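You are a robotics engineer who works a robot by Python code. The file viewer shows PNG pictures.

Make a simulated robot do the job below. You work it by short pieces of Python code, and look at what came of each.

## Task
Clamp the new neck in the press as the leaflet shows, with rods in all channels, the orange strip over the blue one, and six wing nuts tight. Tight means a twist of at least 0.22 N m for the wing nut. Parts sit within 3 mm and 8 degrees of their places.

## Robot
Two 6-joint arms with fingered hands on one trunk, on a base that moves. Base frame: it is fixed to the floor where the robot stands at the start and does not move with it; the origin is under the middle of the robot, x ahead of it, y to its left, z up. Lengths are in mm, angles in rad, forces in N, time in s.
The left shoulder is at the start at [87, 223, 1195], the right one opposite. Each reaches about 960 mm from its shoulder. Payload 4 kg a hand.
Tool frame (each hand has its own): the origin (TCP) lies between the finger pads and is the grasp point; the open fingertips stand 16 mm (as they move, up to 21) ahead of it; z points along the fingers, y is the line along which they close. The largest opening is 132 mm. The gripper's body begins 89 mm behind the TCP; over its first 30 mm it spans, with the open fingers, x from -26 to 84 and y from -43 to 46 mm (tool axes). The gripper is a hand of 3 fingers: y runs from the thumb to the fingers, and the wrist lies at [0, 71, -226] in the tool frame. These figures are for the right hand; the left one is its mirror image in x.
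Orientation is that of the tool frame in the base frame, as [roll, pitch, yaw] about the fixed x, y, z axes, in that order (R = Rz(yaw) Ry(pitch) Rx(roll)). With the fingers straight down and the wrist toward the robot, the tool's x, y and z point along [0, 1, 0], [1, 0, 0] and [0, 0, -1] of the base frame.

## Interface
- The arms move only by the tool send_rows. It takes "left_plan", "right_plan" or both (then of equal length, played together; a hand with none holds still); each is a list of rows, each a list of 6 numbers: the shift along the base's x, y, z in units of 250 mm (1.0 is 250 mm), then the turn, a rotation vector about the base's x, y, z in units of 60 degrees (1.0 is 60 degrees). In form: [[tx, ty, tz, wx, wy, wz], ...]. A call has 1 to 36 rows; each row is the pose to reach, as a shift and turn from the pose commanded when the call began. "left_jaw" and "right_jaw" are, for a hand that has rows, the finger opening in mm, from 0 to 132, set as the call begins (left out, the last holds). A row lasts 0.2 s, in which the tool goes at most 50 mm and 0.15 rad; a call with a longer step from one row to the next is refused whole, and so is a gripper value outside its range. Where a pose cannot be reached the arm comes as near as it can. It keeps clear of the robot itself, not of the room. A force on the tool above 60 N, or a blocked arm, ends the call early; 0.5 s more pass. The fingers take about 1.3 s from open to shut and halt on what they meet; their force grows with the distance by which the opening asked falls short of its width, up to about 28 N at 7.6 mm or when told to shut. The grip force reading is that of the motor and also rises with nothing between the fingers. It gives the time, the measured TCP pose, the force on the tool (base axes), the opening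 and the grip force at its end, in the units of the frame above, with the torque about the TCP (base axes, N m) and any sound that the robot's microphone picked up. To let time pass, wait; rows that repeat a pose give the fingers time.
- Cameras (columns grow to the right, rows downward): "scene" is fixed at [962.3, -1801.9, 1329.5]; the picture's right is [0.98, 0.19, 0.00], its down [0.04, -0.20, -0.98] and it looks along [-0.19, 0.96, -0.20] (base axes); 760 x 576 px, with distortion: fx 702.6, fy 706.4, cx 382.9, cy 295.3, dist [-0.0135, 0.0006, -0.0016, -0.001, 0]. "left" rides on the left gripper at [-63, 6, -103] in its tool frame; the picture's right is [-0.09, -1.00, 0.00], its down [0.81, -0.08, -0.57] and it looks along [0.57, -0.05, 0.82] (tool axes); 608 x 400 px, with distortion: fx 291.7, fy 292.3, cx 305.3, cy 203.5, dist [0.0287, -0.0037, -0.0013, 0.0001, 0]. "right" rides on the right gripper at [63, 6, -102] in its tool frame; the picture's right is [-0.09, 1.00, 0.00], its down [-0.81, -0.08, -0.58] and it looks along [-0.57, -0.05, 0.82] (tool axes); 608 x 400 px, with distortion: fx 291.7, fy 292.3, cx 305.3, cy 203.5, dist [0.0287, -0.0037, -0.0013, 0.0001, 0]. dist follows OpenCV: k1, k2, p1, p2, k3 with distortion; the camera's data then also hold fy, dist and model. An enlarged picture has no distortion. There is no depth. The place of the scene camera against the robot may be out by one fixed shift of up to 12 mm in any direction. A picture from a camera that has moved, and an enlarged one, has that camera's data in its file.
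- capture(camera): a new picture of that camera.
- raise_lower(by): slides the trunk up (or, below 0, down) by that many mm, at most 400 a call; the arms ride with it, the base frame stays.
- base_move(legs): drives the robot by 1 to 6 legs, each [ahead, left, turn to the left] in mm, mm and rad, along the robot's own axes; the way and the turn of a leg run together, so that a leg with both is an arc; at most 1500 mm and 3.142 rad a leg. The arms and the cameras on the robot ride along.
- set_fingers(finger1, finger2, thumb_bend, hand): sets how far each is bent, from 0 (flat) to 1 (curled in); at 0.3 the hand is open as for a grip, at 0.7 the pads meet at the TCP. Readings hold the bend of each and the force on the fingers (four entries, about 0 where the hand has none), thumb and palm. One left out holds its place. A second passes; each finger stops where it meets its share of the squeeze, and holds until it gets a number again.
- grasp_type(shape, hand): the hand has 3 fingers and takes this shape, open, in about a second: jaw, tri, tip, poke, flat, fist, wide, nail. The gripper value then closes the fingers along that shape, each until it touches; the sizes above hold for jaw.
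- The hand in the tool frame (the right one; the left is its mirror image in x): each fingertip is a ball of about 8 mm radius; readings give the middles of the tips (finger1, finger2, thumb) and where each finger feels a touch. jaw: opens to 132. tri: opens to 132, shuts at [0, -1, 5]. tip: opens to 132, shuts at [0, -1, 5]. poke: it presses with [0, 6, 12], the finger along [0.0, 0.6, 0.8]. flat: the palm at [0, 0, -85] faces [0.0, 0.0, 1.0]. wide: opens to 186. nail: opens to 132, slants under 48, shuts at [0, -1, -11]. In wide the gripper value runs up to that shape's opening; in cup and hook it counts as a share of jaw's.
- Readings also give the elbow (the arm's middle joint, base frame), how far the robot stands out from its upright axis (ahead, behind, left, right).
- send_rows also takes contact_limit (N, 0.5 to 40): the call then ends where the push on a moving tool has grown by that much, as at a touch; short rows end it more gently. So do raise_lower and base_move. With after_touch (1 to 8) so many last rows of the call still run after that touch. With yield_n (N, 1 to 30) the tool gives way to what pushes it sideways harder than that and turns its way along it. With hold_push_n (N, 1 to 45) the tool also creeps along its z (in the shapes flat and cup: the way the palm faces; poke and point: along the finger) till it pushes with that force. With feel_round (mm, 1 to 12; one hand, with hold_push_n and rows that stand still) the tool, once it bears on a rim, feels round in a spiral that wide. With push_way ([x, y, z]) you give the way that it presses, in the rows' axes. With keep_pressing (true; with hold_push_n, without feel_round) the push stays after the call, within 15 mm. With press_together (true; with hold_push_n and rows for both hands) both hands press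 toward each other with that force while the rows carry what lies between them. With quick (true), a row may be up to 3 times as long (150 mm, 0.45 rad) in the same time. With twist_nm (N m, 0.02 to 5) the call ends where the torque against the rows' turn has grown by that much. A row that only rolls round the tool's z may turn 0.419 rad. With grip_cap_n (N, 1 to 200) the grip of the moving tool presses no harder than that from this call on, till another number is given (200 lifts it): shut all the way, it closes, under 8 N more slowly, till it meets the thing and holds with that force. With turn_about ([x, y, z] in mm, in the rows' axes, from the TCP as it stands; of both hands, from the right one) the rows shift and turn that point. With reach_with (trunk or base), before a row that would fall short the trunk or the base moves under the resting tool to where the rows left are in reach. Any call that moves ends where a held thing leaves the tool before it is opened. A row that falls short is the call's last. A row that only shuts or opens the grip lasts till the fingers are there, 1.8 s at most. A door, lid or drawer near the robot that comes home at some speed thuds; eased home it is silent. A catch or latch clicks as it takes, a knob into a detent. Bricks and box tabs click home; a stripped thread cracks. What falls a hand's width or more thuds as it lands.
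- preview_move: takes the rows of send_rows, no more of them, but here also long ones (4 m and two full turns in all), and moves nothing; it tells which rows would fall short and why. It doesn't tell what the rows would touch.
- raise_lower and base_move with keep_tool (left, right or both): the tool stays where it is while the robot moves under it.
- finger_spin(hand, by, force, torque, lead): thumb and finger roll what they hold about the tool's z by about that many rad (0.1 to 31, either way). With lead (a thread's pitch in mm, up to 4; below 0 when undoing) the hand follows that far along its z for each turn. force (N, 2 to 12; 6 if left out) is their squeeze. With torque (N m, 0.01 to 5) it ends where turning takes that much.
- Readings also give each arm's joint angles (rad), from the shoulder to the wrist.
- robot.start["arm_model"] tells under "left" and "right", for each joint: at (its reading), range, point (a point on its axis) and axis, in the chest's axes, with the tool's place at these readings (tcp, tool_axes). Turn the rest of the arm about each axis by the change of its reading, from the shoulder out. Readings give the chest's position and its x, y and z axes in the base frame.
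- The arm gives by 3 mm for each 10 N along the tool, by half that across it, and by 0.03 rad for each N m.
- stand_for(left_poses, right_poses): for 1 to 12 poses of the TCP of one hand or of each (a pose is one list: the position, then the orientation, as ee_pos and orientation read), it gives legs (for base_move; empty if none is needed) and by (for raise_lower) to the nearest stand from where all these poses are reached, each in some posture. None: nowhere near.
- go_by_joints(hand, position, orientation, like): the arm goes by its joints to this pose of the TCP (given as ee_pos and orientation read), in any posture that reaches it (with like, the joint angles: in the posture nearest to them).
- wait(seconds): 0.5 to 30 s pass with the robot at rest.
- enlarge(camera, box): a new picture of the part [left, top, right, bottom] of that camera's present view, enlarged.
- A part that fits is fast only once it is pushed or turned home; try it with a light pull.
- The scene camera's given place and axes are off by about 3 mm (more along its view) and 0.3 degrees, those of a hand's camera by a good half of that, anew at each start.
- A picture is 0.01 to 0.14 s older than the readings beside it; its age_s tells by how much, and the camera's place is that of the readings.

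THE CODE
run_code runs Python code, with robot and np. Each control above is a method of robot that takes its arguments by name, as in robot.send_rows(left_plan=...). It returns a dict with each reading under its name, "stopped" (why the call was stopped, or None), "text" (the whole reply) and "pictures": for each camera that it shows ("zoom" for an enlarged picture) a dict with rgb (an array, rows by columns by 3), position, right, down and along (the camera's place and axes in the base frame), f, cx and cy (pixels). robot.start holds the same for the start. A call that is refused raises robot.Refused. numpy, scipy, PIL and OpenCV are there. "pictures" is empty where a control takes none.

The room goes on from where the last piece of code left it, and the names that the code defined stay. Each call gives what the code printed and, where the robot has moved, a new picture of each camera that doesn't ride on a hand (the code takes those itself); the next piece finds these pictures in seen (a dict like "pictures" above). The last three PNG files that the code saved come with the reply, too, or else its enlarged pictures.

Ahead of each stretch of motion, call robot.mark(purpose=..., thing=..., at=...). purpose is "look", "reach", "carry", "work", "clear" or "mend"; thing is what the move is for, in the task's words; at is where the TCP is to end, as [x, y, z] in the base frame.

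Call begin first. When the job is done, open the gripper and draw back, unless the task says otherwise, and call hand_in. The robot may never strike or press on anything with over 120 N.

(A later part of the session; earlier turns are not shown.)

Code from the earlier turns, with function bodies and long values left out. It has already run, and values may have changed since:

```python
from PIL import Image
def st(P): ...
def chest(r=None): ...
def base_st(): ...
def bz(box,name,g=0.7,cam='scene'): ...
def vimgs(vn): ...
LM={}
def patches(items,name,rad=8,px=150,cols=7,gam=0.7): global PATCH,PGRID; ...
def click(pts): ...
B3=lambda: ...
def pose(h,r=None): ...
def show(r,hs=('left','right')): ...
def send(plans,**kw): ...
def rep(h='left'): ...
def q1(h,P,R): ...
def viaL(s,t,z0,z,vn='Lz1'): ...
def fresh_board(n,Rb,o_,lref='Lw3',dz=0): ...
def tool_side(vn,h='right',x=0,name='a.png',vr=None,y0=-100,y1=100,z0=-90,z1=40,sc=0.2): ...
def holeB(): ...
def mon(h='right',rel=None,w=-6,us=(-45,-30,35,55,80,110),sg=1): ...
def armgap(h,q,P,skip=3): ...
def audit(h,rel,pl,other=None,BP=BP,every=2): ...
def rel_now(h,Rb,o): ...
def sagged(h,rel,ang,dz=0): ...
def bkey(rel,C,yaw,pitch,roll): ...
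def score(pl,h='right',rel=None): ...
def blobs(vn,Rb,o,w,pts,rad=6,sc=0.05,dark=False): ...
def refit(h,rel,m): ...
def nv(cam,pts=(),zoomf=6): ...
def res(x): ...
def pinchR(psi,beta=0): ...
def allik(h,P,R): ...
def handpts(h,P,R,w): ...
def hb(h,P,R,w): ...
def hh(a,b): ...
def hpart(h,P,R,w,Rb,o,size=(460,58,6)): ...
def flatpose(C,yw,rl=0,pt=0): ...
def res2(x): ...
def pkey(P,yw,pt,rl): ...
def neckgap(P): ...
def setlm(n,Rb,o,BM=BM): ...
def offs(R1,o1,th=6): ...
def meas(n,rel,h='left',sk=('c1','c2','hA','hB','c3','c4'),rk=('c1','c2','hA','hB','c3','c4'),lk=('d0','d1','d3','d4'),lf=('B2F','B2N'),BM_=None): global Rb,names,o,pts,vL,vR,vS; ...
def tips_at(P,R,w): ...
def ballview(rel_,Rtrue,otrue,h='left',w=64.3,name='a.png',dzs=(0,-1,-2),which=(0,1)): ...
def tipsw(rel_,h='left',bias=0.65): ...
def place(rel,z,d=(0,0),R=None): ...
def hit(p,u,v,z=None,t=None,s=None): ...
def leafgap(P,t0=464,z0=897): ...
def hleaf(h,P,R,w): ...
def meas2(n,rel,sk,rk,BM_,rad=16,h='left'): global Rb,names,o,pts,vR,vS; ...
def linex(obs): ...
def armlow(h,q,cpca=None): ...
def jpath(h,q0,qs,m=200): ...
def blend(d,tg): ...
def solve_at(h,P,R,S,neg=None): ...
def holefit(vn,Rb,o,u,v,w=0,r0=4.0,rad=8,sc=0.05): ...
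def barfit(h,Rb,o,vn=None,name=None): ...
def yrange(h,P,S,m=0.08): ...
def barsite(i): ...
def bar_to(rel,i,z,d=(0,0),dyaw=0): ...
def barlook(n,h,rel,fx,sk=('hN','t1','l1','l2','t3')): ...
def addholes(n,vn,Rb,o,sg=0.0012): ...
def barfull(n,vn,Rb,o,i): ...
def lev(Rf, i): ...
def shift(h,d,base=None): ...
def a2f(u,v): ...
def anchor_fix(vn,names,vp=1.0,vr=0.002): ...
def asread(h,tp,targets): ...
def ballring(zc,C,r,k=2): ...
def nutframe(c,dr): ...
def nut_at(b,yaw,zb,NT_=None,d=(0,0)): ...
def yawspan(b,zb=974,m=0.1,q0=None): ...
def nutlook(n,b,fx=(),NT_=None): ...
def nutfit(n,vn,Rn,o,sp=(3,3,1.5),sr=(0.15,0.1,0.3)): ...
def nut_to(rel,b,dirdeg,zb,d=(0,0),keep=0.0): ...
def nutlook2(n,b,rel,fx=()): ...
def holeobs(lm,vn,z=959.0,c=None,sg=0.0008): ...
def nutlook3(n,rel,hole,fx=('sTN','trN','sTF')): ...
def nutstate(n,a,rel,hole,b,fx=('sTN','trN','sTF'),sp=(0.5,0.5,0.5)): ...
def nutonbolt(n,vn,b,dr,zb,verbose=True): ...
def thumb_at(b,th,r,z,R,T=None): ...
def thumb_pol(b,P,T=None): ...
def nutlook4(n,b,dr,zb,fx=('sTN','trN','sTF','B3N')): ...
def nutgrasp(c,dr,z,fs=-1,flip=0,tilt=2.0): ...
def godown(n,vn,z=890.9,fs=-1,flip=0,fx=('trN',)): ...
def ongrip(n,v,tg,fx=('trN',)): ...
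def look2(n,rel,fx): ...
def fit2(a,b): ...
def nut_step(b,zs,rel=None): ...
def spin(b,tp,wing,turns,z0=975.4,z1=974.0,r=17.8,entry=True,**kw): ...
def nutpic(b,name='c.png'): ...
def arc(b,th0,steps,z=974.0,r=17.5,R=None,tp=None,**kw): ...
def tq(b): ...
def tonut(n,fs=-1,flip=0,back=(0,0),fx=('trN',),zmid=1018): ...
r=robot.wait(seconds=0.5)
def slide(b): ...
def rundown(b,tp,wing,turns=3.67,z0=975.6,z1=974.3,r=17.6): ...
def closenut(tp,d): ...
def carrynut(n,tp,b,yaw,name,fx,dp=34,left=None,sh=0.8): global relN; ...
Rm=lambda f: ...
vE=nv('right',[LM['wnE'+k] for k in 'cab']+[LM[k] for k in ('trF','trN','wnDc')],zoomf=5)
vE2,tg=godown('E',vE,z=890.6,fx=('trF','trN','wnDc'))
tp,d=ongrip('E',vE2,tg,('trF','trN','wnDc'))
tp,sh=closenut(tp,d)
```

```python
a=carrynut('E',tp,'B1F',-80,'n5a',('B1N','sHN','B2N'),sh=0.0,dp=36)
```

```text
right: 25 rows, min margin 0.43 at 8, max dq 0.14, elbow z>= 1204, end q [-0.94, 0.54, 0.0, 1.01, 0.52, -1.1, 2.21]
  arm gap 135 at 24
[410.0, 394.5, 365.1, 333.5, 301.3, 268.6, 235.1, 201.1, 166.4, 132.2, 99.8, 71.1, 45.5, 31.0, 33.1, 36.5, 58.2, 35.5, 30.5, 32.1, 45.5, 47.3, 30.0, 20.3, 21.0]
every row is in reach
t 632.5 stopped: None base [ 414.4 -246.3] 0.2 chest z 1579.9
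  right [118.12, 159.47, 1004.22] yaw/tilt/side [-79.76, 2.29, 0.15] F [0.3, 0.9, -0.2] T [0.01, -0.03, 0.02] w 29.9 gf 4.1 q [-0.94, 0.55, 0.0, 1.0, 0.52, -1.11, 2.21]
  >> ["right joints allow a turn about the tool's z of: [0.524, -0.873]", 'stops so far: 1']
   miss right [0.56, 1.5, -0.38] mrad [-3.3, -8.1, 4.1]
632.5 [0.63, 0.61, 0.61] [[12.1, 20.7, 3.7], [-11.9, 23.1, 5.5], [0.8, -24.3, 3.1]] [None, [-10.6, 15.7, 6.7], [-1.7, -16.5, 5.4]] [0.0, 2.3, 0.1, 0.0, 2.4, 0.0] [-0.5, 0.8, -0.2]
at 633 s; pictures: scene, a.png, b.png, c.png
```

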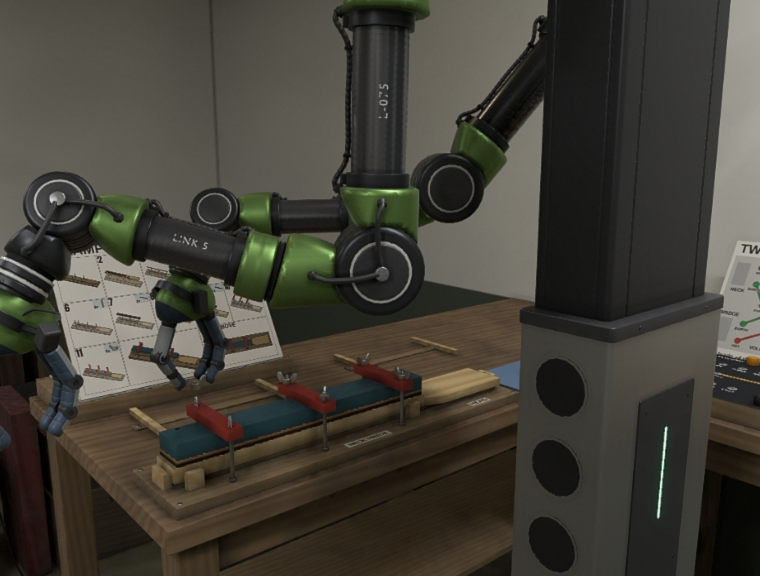

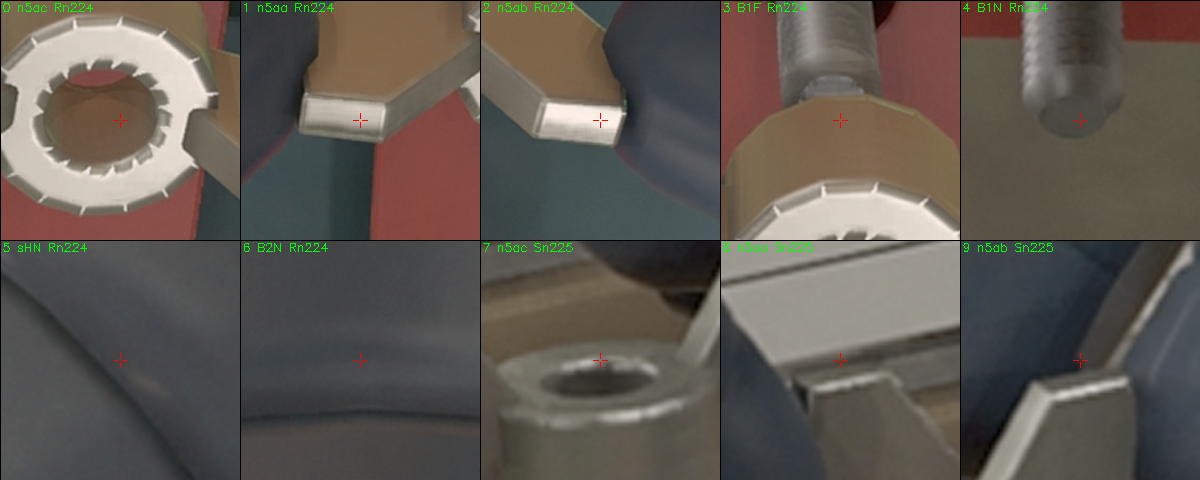

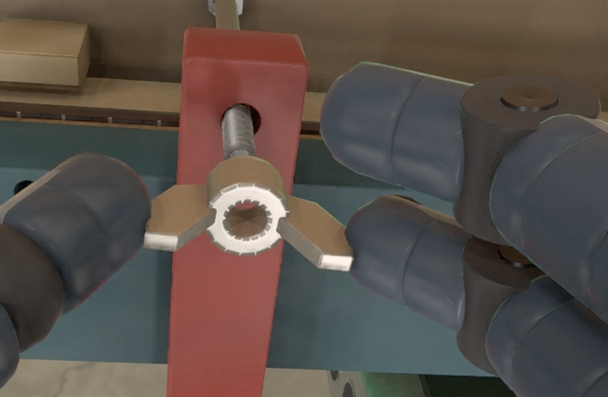

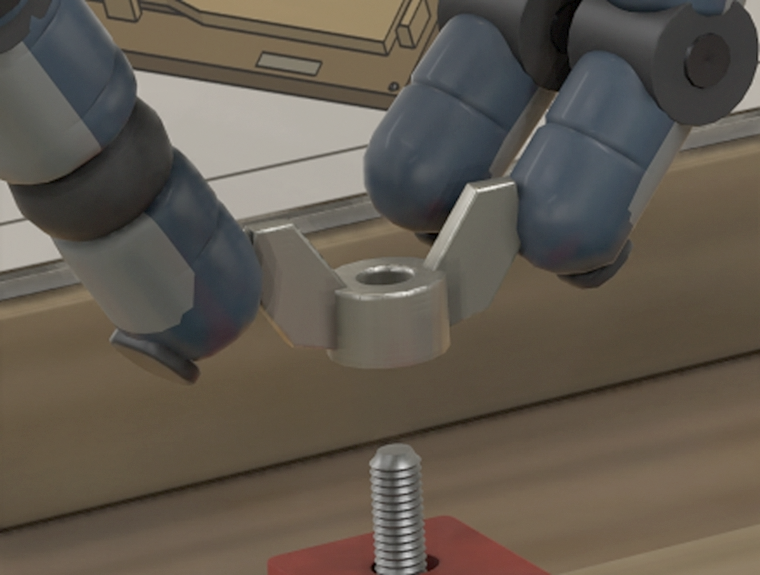

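```python
click([(100,115),(343,118),(578,122),(832,102),(1072,117),(600,379),(842,381),(1080,386)]); relN=fit2(a,'B1F')
holeX,ha=holeobs('h1F',a[1],z=959.3,c=st(LM['B1F'])); LM['h1F']=holeX; print(st(holeX).round(2),ha)
off_=relN[2]-st(LM['B1F'])
if np.hypot(*off_[:2])<4 and 8<off_[2]<18:
    send({'right':nut_step('B1F',(980.5,975.4))}); rep('right'); a=look2('n5b',relN,('h1F','B1N'))
```

```text
res [0.1, -0.1, -0.1, 0.4, -0.7, -0.0, -0.2, -0.2, 0.2, -0.1, 1.0, -0.4, 0.4, 1.0, 0.0, -0.6] {'Rn224': [0.32, 0.8, 1.24]}
off bolt [0.07, 0.66, 12.06] axis [-0.006, -0.038, 0.999] dir -4.4 in tool [-5.45, -1.04, 17.62]
[120.1 152.3 959.3] [0.9 0.2 3.9]
t 634.1 stopped: None base [ 414.4 -246.3] 0.2 chest z 1579.9
  right [117.08, 157.21, 994.04] yaw/tilt/side [-79.86, 2.14, -0.1] F [0.3, -0.8, -0.6] T [-0.01, -0.03, 0.0] w 29.9 gf 3.7 q [-0.95, 0.55, 0.0, 0.97, 0.52, -1.08, 2.19]
  >> ["right joints allow a turn about the tool's z of: [0.524, -0.873]", 'stops so far: 1']
   miss right [-0.96, -1.59, 0.44] mrad [3.9, 3.3, -1.7]
634.1 [0.63, 0.61, 0.61] [[12.1, 20.7, 3.7], [-11.9, 23.1, 5.5], [0.8, -24.3, 3.1]] [None, [-10.6, 15.9, 6.2], [-1.4, -16.1, 5.0]] [0.1, 2.3, 0.0, 0.1, 2.3, 0.1] [0.8, -0.3, -0.6]
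at 634 s; pictures: scene, a.png, b.png, c.png
```

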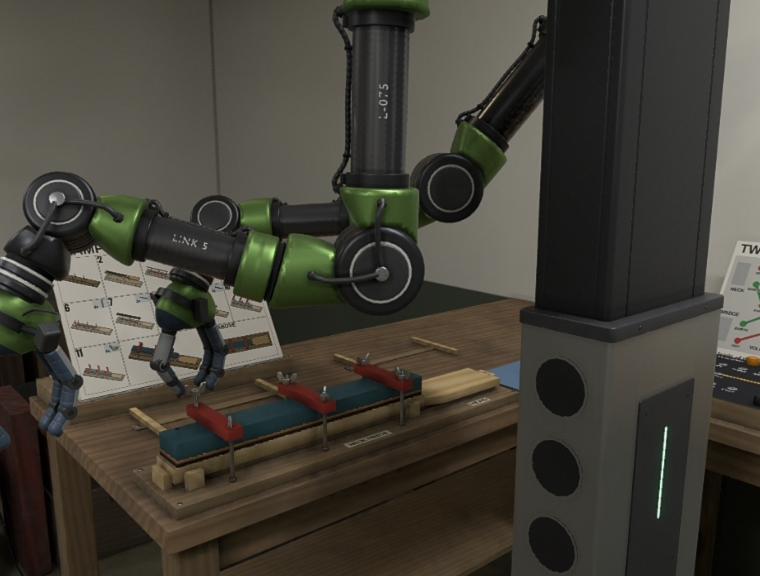

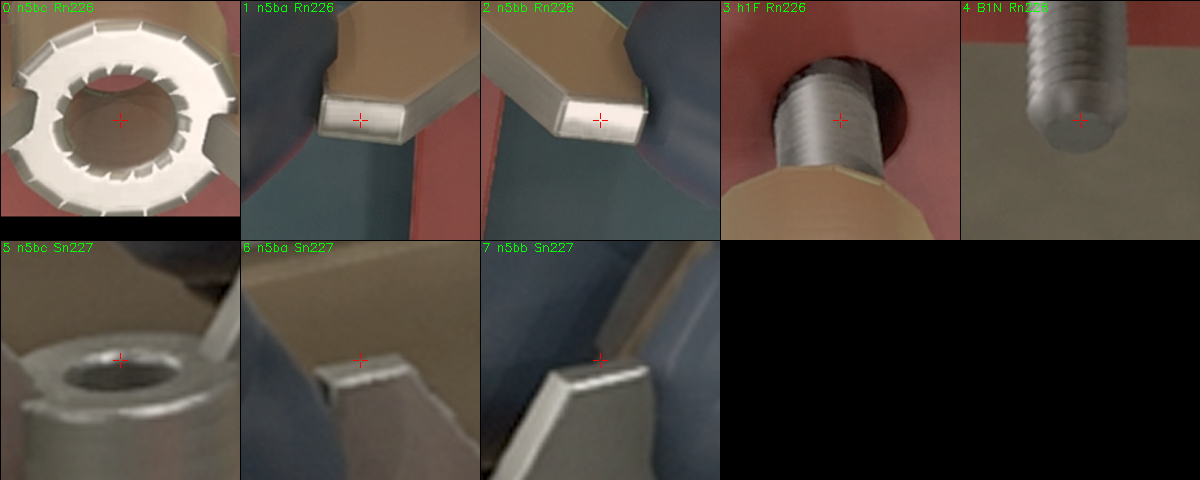

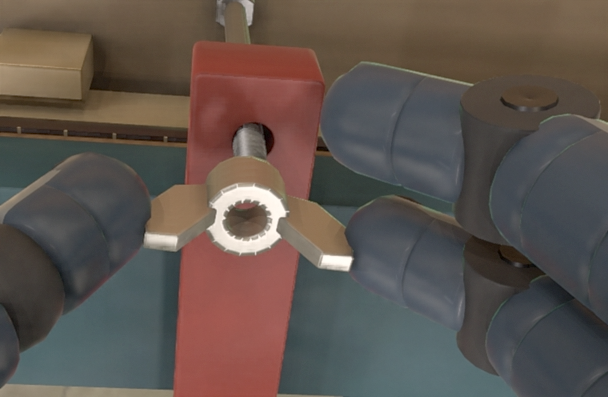

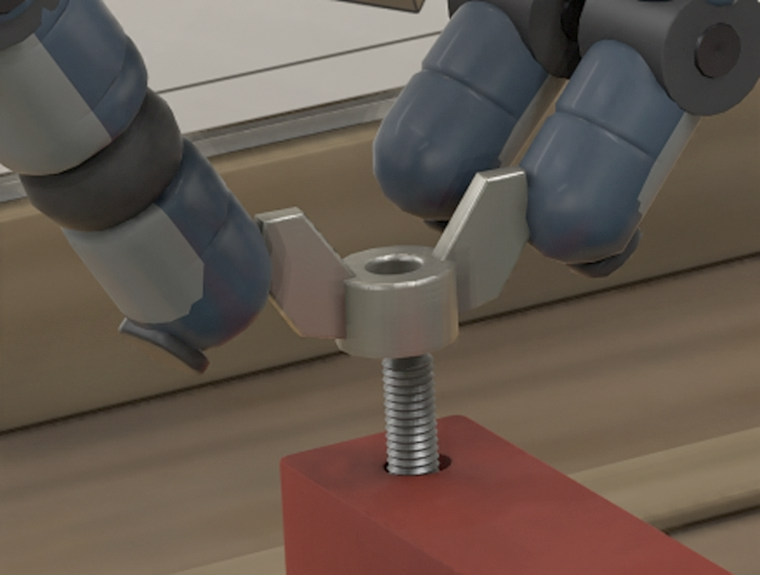

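```python
click([(120,120),(362,120),(599,121),(841,116),(1078,132),(123,372),(363,371),(599,374)]); relN=fit2(a,'B1F')
```

```text
res [-0.2, -0.0, -0.1, 0.1, -0.9, -0.1, -0.0, 0.0, 0.5, -0.1, 1.1, -0.2, 0.2, 0.9, 0.4, -0.6] {'Rn226': [-0.15, 0.03, 1.2]}
off bolt [-1.64, -0.63, 1.79] axis [0.002, -0.042, 0.999] dir -4.8 in tool [-5.2, -1.09, 17.24]
at 634 s; pictures: none, as the robot has not moved
```

```python
send({'right':nut_step('B1F',(975.4,975.0))}); rep('right'); a=look2('n5c',relN,('h1F','B1N'))
```

```text
t 634.7 stopped: None base [ 414.4 -246.3] 0.2 chest z 1579.9
  right [117.04, 157.19, 992.17] yaw/tilt/side [-79.8, 2.08, -0.09] F [0.3, 0.7, 0.4] T [0.01, -0.01, -0.02] w 29.9 gf 4.0 q [-0.94, 0.55, 0.0, 0.97, 0.52, -1.08, 2.19]
  >> ["right joints allow a turn about the tool's z of: [0.524, -0.873]", 'stops so far: 1']
   miss right [-1.68, -0.65, -1.13] mrad [-0.4, 1.1, 1.0]
634.7 [0.63, 0.61, 0.61] [[12.1, 20.7, 3.7], [-11.9, 23.1, 5.5], [0.8, -24.3, 3.1]] [None, [-10.3, 15.9, 6.0], [-2.1, -16.2, 5.4]] [0.1, 2.3, 0.0, 0.0, 2.3, 0.0] [-0.4, 0.7, 0.4]
at 635 s; pictures: scene, a.png, b.png, c.png
```

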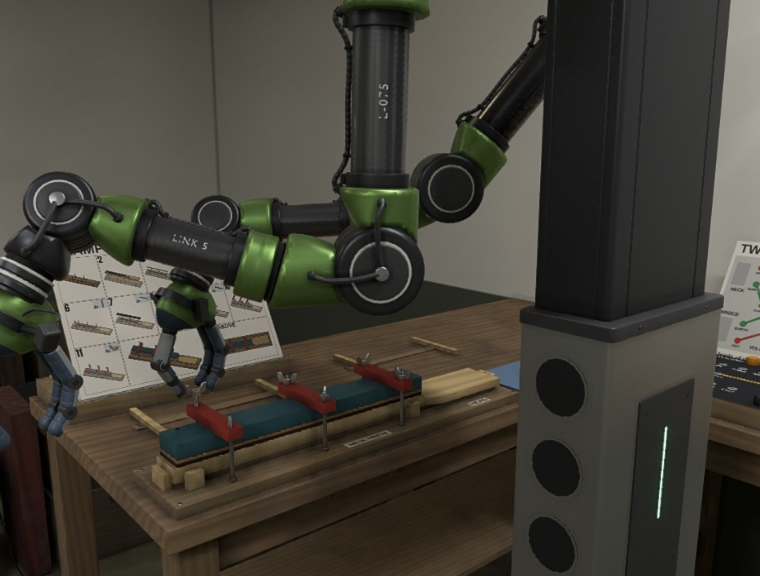

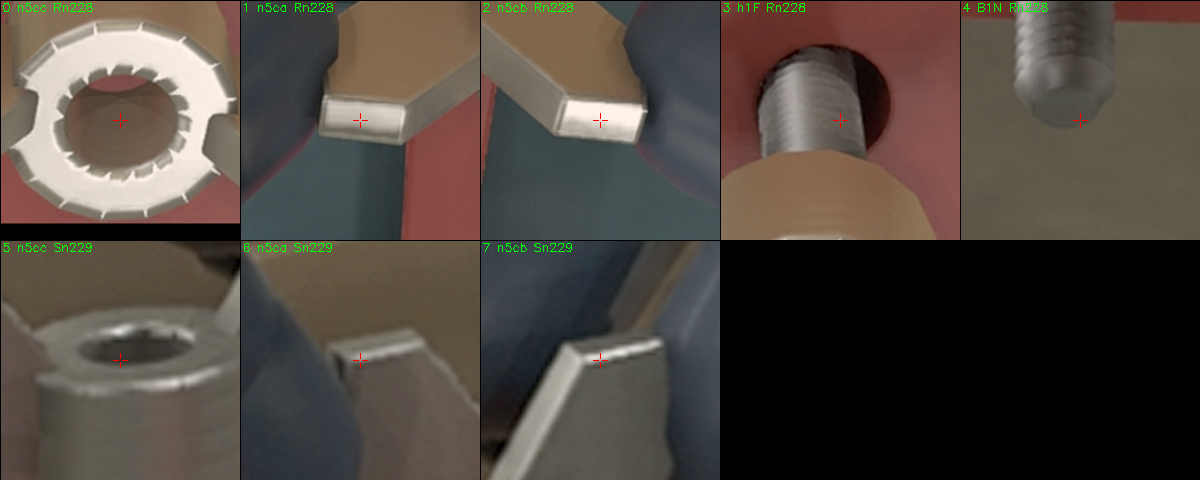

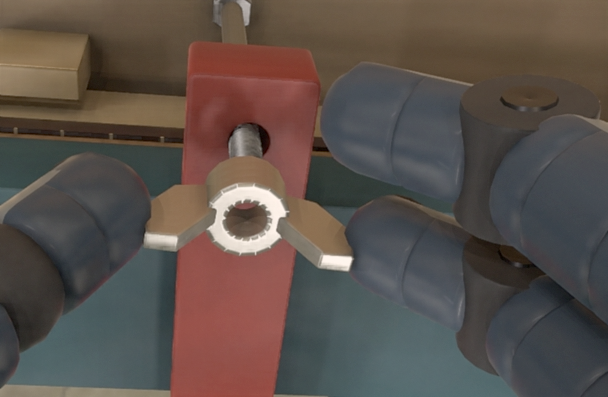

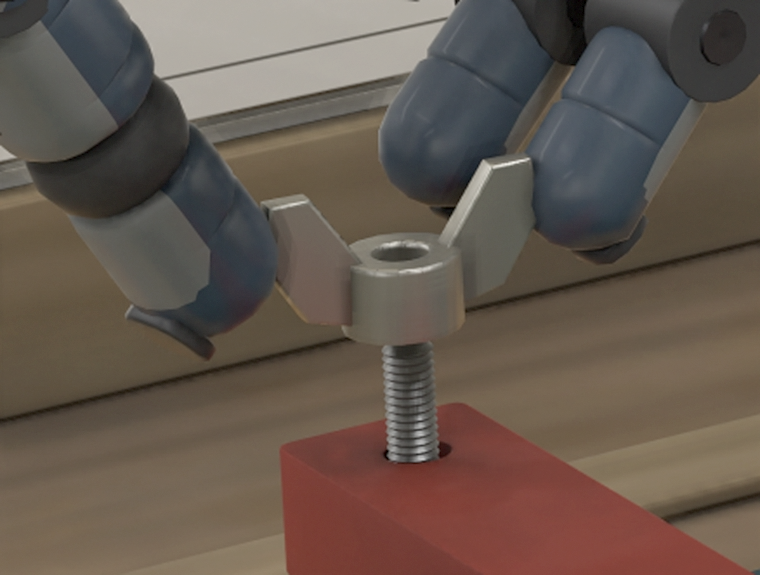

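```python
click([(121,120),(362,120),(599,121),(823,103),(1063,107),(137,345),(376,346),(612,348)]); relN=fit2(a,'B1F')
tp=slide('B1F')
```

```text
res [-0.4, -0.1, -0.1, 0.2, -0.9, -0.2, 0.1, -0.0, 0.6, -0.0, 1.2, -0.4, 0.6, 0.7, 0.2, -0.3] {'Rn228': [0.73, 0.81, 0.15]}
off bolt [-0.84, -0.47, 1.7] axis [0.003, -0.043, 0.999] dir -4.9 in tool [-4.91, -1.08, 16.86]
t 636.0 stopped: stopped in row 4 (right hand): the force on the tool changed by as much as was asked; the commanded pose now lies on the row's line, as far along as the tool got base [ 414.4 -246.3] 0.2 chest z 1579.9
  right [119.25, 159.57, 990.06] yaw/tilt/side [-79.69, 2.01, -0.1] F [-0.3, -0.1, -0.9] T [0.03, 0.01, -0.03] w 30.0 gf 4.6 q [-0.94, 0.54, 0.0, 0.97, 0.53, -1.08, 2.18]
  >> ["right joints allow a turn about the tool's z of: [0.524, -0.873]", 'stops so far: 1', "stopped in row 4 (right hand): the force on the tool changed by as much as was asked; the commanded pose now lies on the row's line, as far along as the tool got"]
   miss right [1.37, 1.92, 5.56] mrad [-0.1, 1.1, 2.0]
636.0 [0.63, 0.61, 0.61] [[12.1, 20.7, 3.7], [-12.1, 21.7, 5.1], [0.8, -24.3, 3.1]] [None, [-10.3, 16.1, 5.5], [-2.1, -17.8, 4.1]] [0.0, 2.0, 0.0, 0.0, 3.0, 0.0] [-0.1, -0.3, -0.9]
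at 636 s; pictures: scene, b.png, c.png
```

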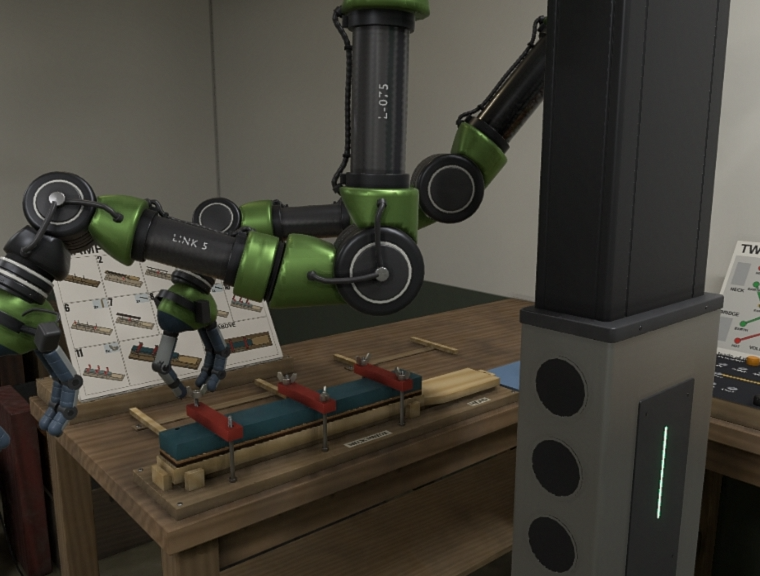

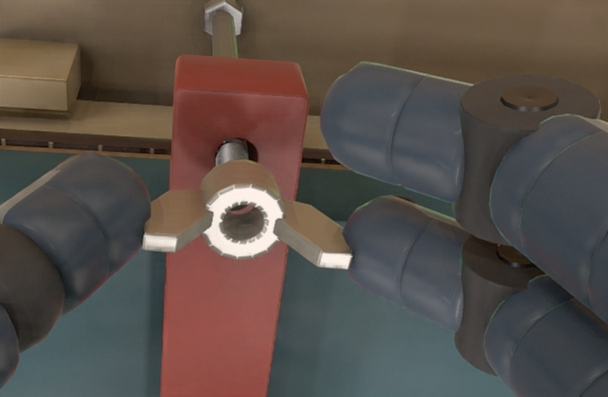

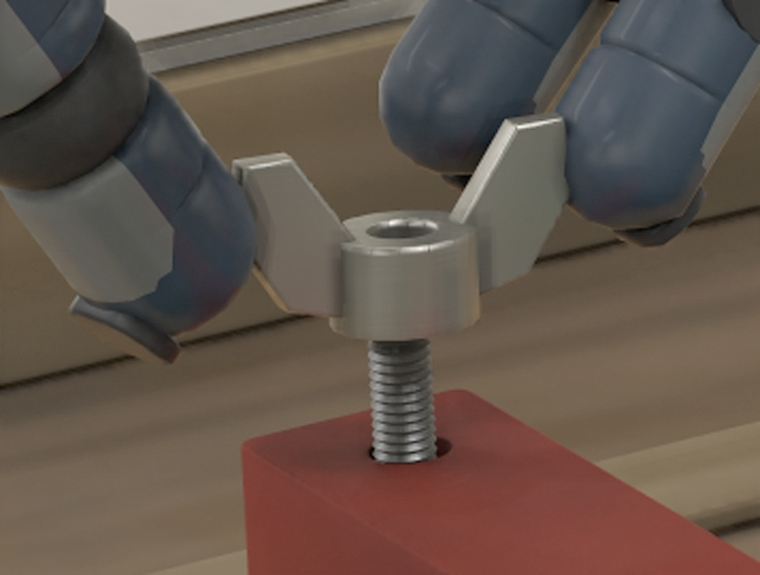

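```python
a=look2('n5d',relN,('h1F','B1N'))
```

```text
at 636 s; pictures: a.png, b.png, c.png
```

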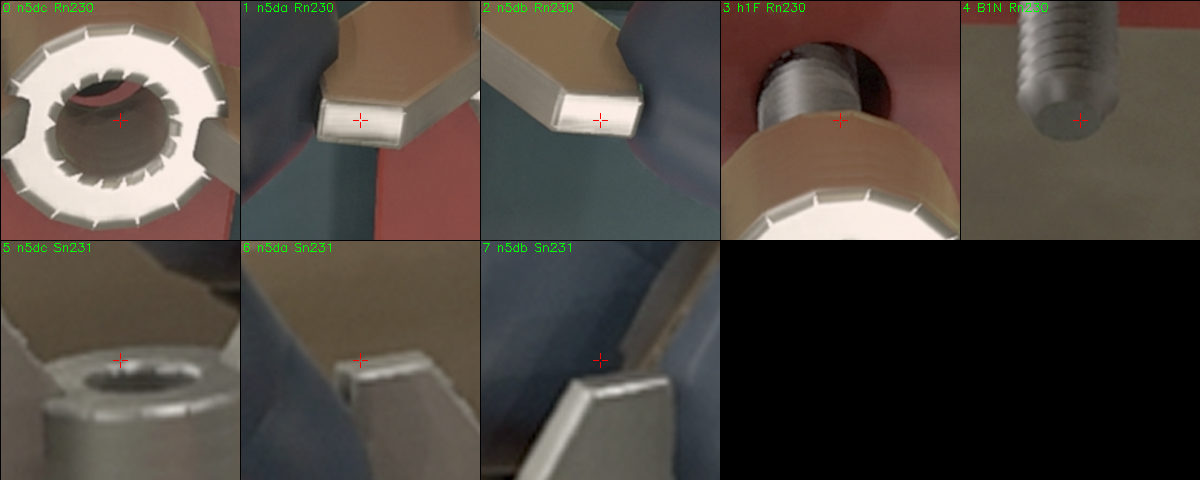

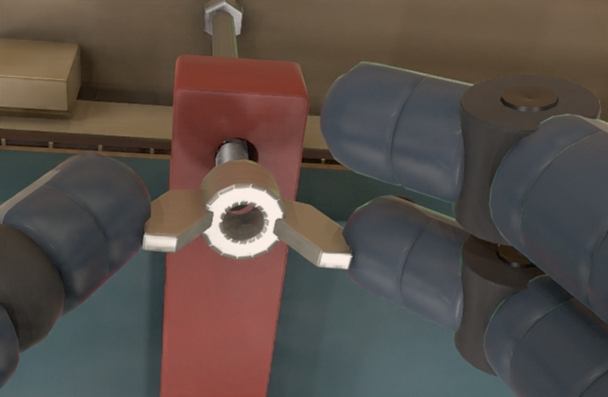

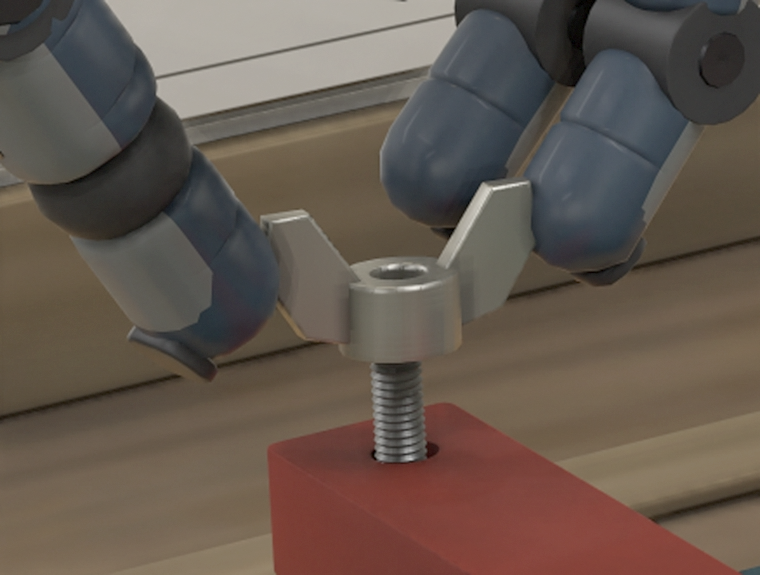

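```python
click([(112,129),(362,123),(597,114),(824,100),(1069,120),(143,378),(385,367),(622,385)]); relOld=relN; relN=fit2(a,'B1F')
tp=relN[0]; (p0,R0),Rp,pp=relOld; D=B3().T@tp[1]@R0.T@B3(); print('unloaded nut would be at',(D@(pp-st(p0))+st(tp[0])-st(LM['B1F'])).round(2),'pinch centre off',(relN[1]@[0,0,13]+relN[2]-st(LM['B1F'])).round(2))
```

```text
res [-0.1, -0.1, 0.2, 0.4, -0.8, -0.0, -0.2, -0.2, 0.5, -0.0, 0.8, -0.2, 1.1, 1.1, -0.4, -0.7] {'Rn230': [0.69, 0.85, 1.54]}
off bolt [0.46, -0.18, -1.53] axis [0.052, 0.039, 0.998] dir -5.1 in tool [-6.08, -2.17, 16.77]
unloaded nut would be at [ 1.3  1.2 -1.6] pinch centre off [ 1.1  0.3 11.4]
at 636 s; pictures: none, as the robot has not moved
```

```python
send({'right':[shift('right',[-1.0,-0.6,z]) for z in (-0.4,-2,-4,-5)]},contact_limit=2.5); rep('right'); bz([220,110,440,255],'b.png',cam='right'); z=nutpic('B1F','c.png')
tp=(tp[0]+B3()@np.array([-1.0,-0.6,-5]),tp[1])
```

```text
t 637.2 stopped: None base [ 414.4 -246.3] 0.1 chest z 1579.9
  right [117.23, 158.91, 985.82] yaw/tilt/side [-79.88, 2.19, -0.22] F [0.3, -0.7, -0.6] T [-0.02, -0.0, 0.03] w 29.9 gf 4.2 q [-0.94, 0.55, 0.0, 0.94, 0.53, -1.06, 2.17]
  >> ["right joints allow a turn about the tool's z of: [0.524, -0.698]", 'stops so far: 1']
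   miss right [-1.02, -0.06, 0.76] mrad [2.7, -2.7, -3.3]
637.2 [0.63, 0.61, 0.61] [[12.1, 20.7, 3.7], [-12.1, 21.7, 5.1], [0.8, -24.3, 3.1]] [None, [-9.3, 16.0, 5.9], [-1.6, -16.8, 3.8]] [0.0, 2.6, 0.0, 0.0, 2.3, 0.0] [0.7, -0.2, -0.6]
at 637 s; pictures: scene, b.png, c.png
```

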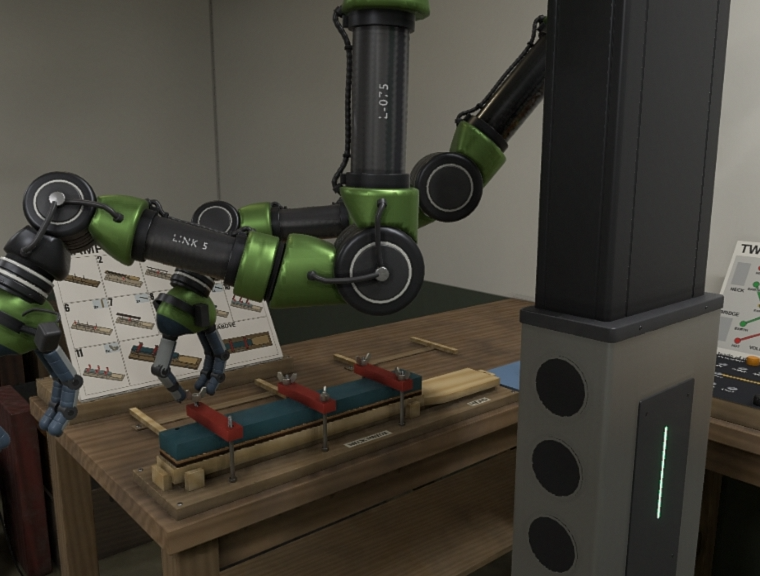

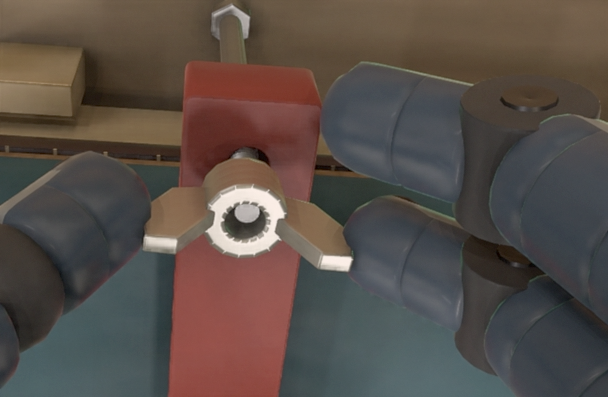

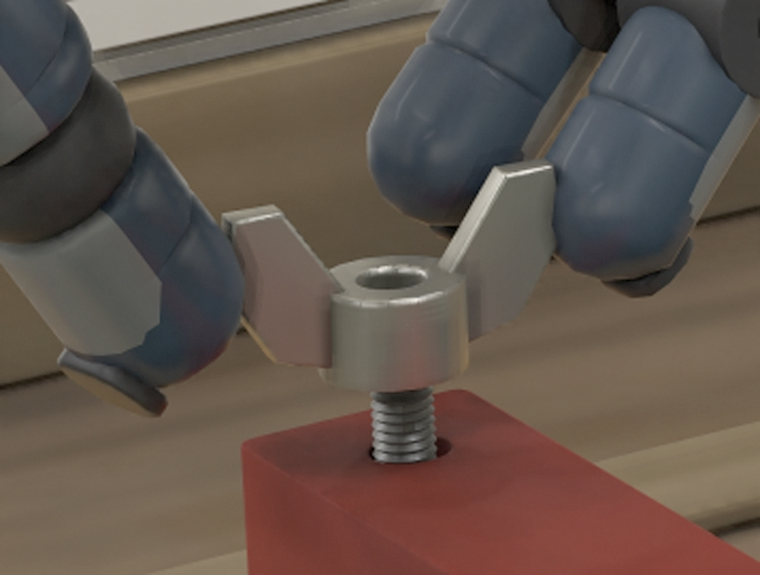

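```python
tp=(tp[0]+B3()@np.array([-0.8,0,0.4]),tp[1])
thE=rundown('B1F',tp,175,turns=3.75); print(thE,thE%360); bz([175,385,265,452],'c.png')
```

```text
t 638.5 stopped: None base [ 414.4 -246.3] 0.2 chest z 1579.9
  right [117.17, 158.97, 985.53] yaw/tilt/side [-79.88, 2.19, -0.21] F [-0.3, -0.2, 1.1] T [0.03, 0.03, -0.03] w 49.5 gf 0.1 q [-0.94, 0.55, 0.0, 0.93, 0.53, -1.06, 2.17]
  >> ["right joints allow a turn about the tool's z of: [0.524, -0.698]", 'stops so far: 1']
   miss right [-0.07, 0.06, -0.29] mrad [-0.1, 0.1, 0.1]
  right: 48 rows, min margin 0.80 at 12, max dq 0.08, elbow z>= 1250, end q [-0.91, 0.4, 0.0, 1.16, 0.52, -1.13, 2.19]
  arm gap 130 at 0
t 645.7 stopped: None base [ 414.4 -246.3] 0.2 chest z 1579.9
  right [166.44, 168.42, 981.19] yaw/tilt/side [-79.85, 2.11, -0.16] F [0.1, 0.6, 0.2] T [0.01, 0.01, -0.01] w 49.6 gf 0.2 q [-0.87, 0.44, 0.0, 1.11, 0.54, -1.14, 2.14]
  >> ["right joints allow a turn about the tool's z of: [0.698, -1.222]", 'stops so far: 1']
   miss right [0.88, -0.33, 0.11] mrad [-1.2, 1.1, 0.6]
645.7 [0.55, 0.55, 0.55] [[11.6, 32.9, 6.3], [-11.8, 33.4, 6.7], [0.3, -34.6, 4.1]] None [0.0, 0.0, 0.1, 0.0, 0.1, 0.0] [-0.4, 0.5, 0.2]
t 649.3 stopped: None base [ 414.6 -246.3] 0.1 chest z 1579.5
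  right [161.97, 144.28, 981.25] yaw/tilt/side [-79.94, 2.18, -0.01] F [2.4, 1.3, 0.1] T [-0.02, -0.03, -0.04] w 48.2 gf 0.1 q [-0.92, 0.4, 0.0, 1.16, 0.52, -1.14, 2.19]
  >> ["right joints allow a turn about the tool's z of: [0.524, -1.396]", 'stops so far: 1']
   miss right [1.13, 0.11, 0.49] mrad [-2.2, -1.6, -1.8]
649.3 [0.55, 0.55, 0.56] [[11.6, 32.9, 6.3], [-11.8, 33.4, 6.7], [-0.1, -31.2, 2.3]] [None, None, [2.3, -42.1, 0.9]] [0.1, 0.0, 0.0, 0.0, 2.5, 0.0] [0.5, 2.7, 0.1]
   torque about bolt from wrist sensor 0.034 from touch point 0.032 touch r 12.9 z 978.7
-1138 302
at 650 s; pictures: scene, b.png, a.png, c.png
```

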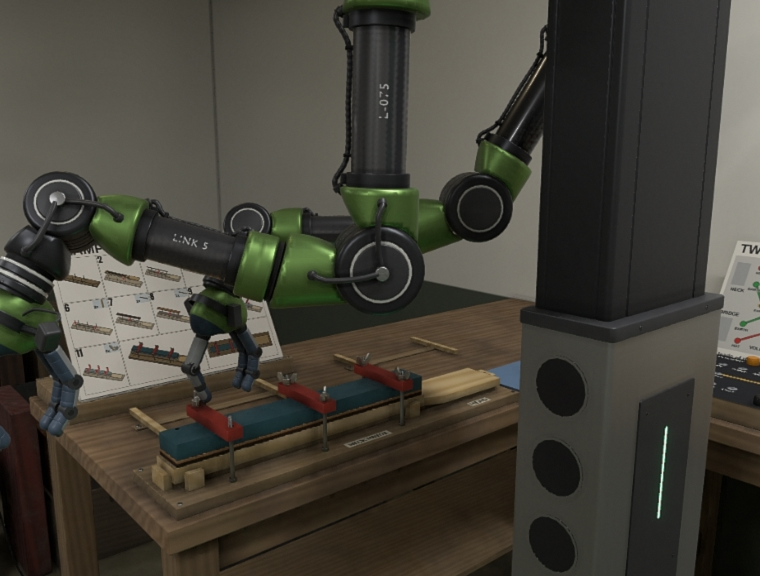

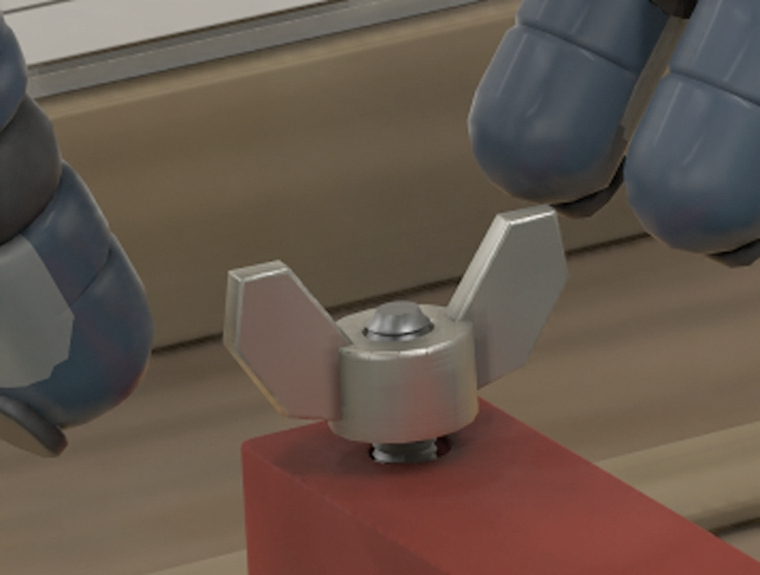

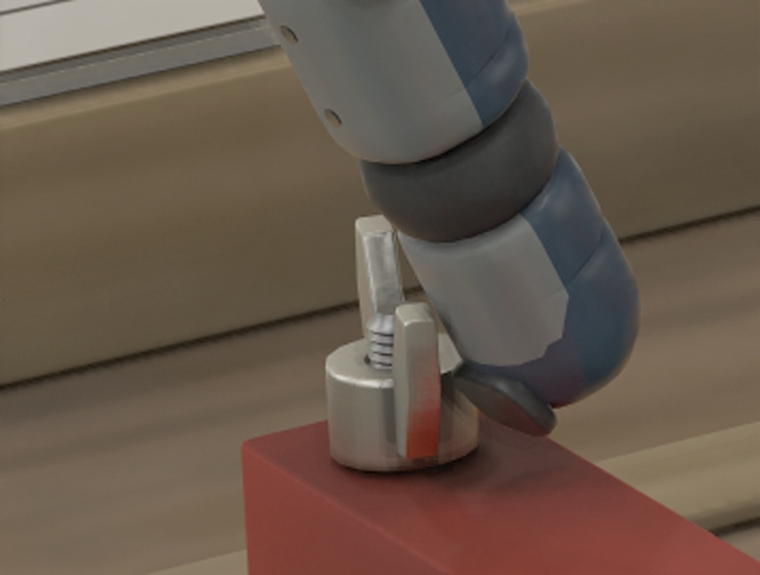

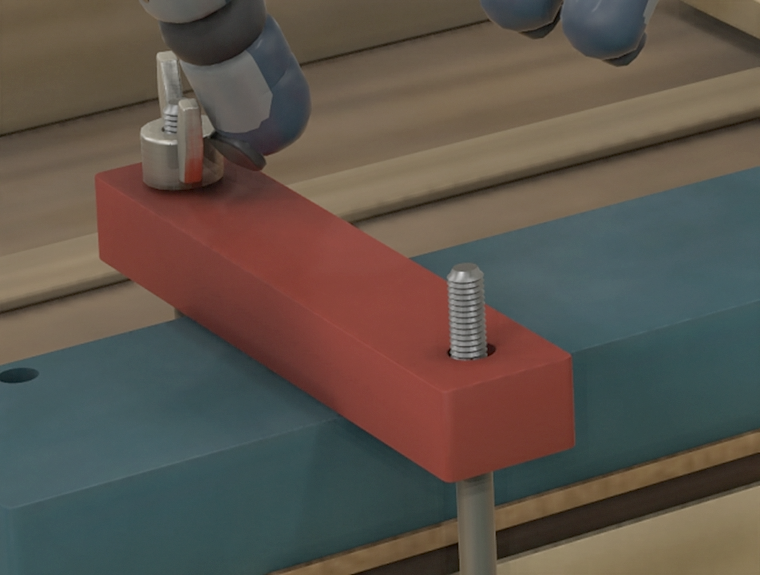

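```python
vD=tonut('D',back=(3,1),fx=('trN','trF','sTF'))
```

```text
right: 19 rows, min margin 0.44 at 10, max dq 0.19, elbow z>= 1204, end q [0.86, -0.16, 0.0, 1.64, 0.66, -1.34, 1.73]
  arm gap 144 at 0
[[165.0, 145.0, 1006.0], [203.0, 142.0, 1018.0], [246.0, 138.0, 1018.0], [288.0, 135.0, 1018.0], [330.0, 132.0, 1018.0], [373.0, 130.0, 1018.0], [415.0, 127.0, 1018.0], [458.0, 124.0, 1018.0], [500.0, 122.0, 1018.0], [542.0, 119.0, 1017.0], [585.0, 116.0, 1014.0], [627.0, 113.0, 1008.0], [669.0, 110.0, 1001.0], [710.0, 108.0, 993.0], [751.0, 105.0, 981.0], [791.0, 102.0, 968.0], [824.0, 100.0, 942.0], [842.0, 99.0, 918.0], [850.0, 98.0, 908.0]]
every row is in reach
t 654.5 stopped: None base [ 414.4 -246.3] 0.1 chest z 1578.7
  right [849.07, 97.17, 906.81] yaw/tilt/side [-154.51, 1.98, 0.13] F [0.5, -0.3, -0.6] T [0.0, -0.02, 0.01] w 43.5 gf 0.1 q [0.86, -0.17, 0.0, 1.64, 0.66, -1.34, 1.73]
  >> ["right joints allow a turn about the tool's z of: [0.873, -1.222]", 'stops so far: 1']
   miss right [-0.79, -1.13, -1.19] mrad [-0.8, 2.2, -0.7]
at 655 s; pictures: scene, a.png, b.png
```

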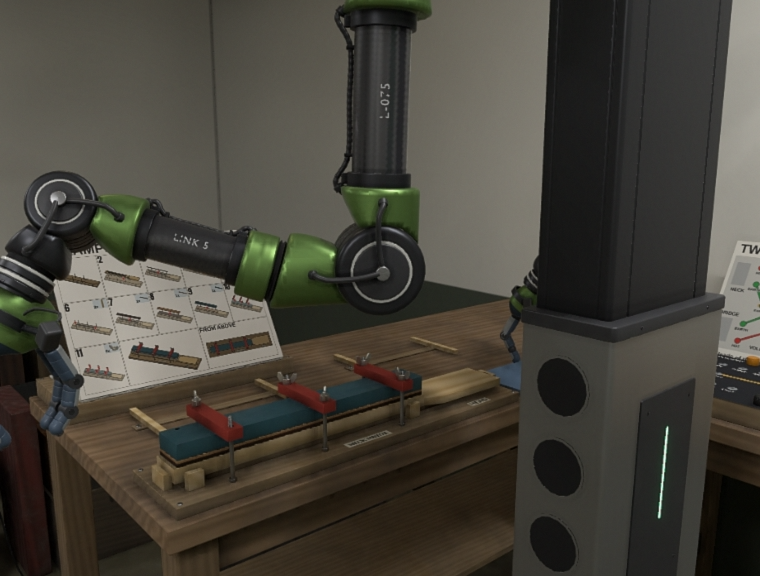

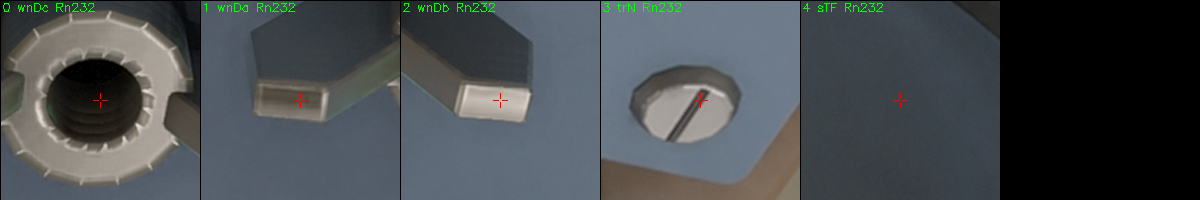

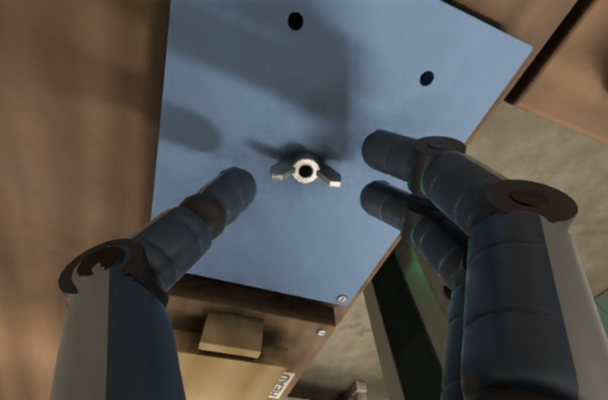

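```python
click([(94,100),(291,101),(493,103),(687,114)]); anchor_fix(vD,('wnDc','wnDa','wnDb','trN'))
vD2,tg=godown('D',vD,z=890.6,fx=('trN','sTN'))
```

```text
Rn232 4 pts [0.21, -0.28, 1.18] [1.7, 1.7, -2.8] res [-0.9, 0.8, -0.2, 0.1, 0.3, -0.1, 1.0, -0.9]
t 656.5 stopped: None base [ 414.4 -246.3] 0.2 chest z 1578.7
  right [849.72, 99.88, 890.96] yaw/tilt/side [-154.52, 1.95, 0.26] F [-0.6, 0.1, -0.7] T [0.03, -0.0, 0.03] w 43.5 gf 0.0 q [0.85, -0.15, 0.0, 1.59, 0.66, -1.3, 1.71]
  >> ["right joints allow a turn about the tool's z of: [0.873, -1.222]", 'stops so far: 1']
   miss right [-0.41, 0.86, -0.7] mrad [-0.5, 3.0, 2.4]
656.5 [0.57, 0.57, 0.57] [[12.1, 29.9, 5.5], [-11.9, 30.6, 4.9], [0.0, -30.7, 4.0]] None [0.1, 0.0, 0.0, 0.1, 0.1, 0.0] [-0.5, -0.4, -0.7]
at 657 s; pictures: scene, a.png, b.png
```

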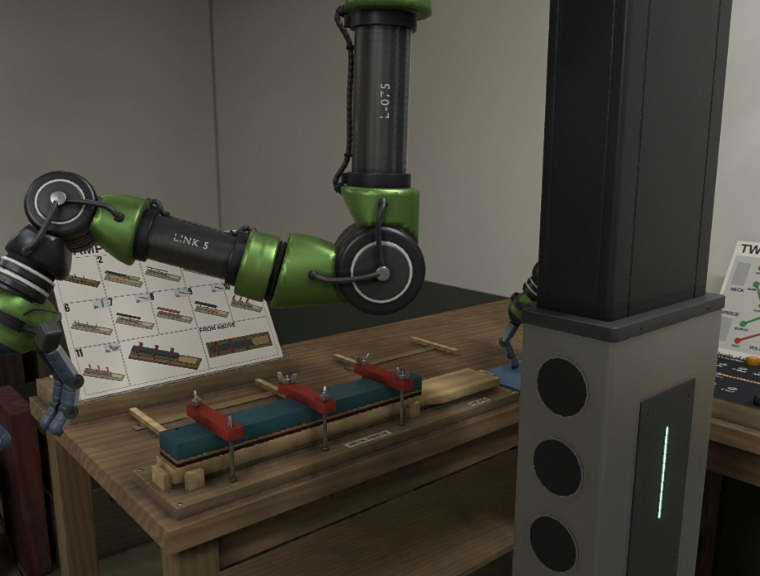

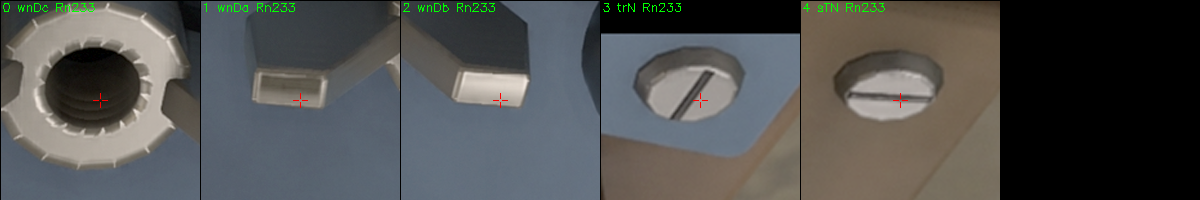

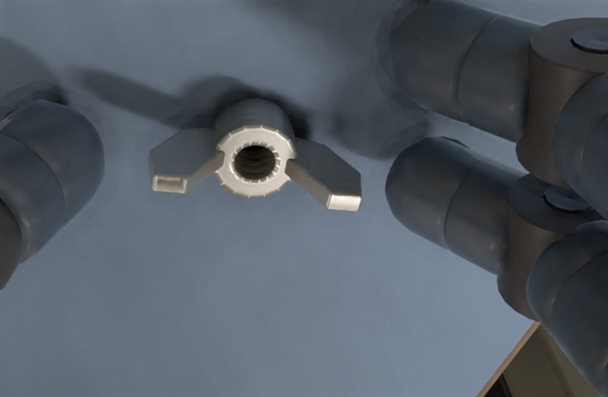

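```python
click([(93,87),(289,89),(490,89),(692,95),(891,96)]); tp,d=ongrip('D',vD2,tg,('trN','sTN')); tp,sh=closenut(tp,d)
```

```text
Rn233 5 pts [1.09, 0.0, 0.77] [0.6, -0.0, -0.2] res [-1.1, 0.7, 0.3, -0.2, 1.0, -0.0, -0.0, -0.3, -0.0, -0.1]
to go [ 0.9 -0.6 -0.2] rot [ 0.1 -0.2  0. ]
t 658.1 stopped: None base [ 414.4 -246.3] 0.2 chest z 1578.7
  right [849.71, 99.78, 891.35] yaw/tilt/side [-154.53, 1.94, 0.25] F [0.8, -0.2, -0.1] T [0.0, -0.02, 0.01] w 29.8 gf 4.0 q [0.85, -0.16, 0.0, 1.59, 0.66, -1.3, 1.71]
  >> ["right joints allow a turn about the tool's z of: [0.873, -1.222]", 'stops so far: 1']
   miss right [-0.01, -0.1, 0.39] mrad [0.3, -0.1, -0.2]
658.1 [0.63, 0.61, 0.61] [[12.4, 19.9, 4.1], [-12.5, 23.8, 5.0], [1.2, -23.0, 2.6]] [None, [-10.1, 16.7, 6.2], [-2.4, -16.0, 4.9]] [0.0, 2.4, 0.0, 0.1, 2.4, 0.0] [0.6, 0.5, -0.1]
at 658 s; pictures: scene, b.png
```

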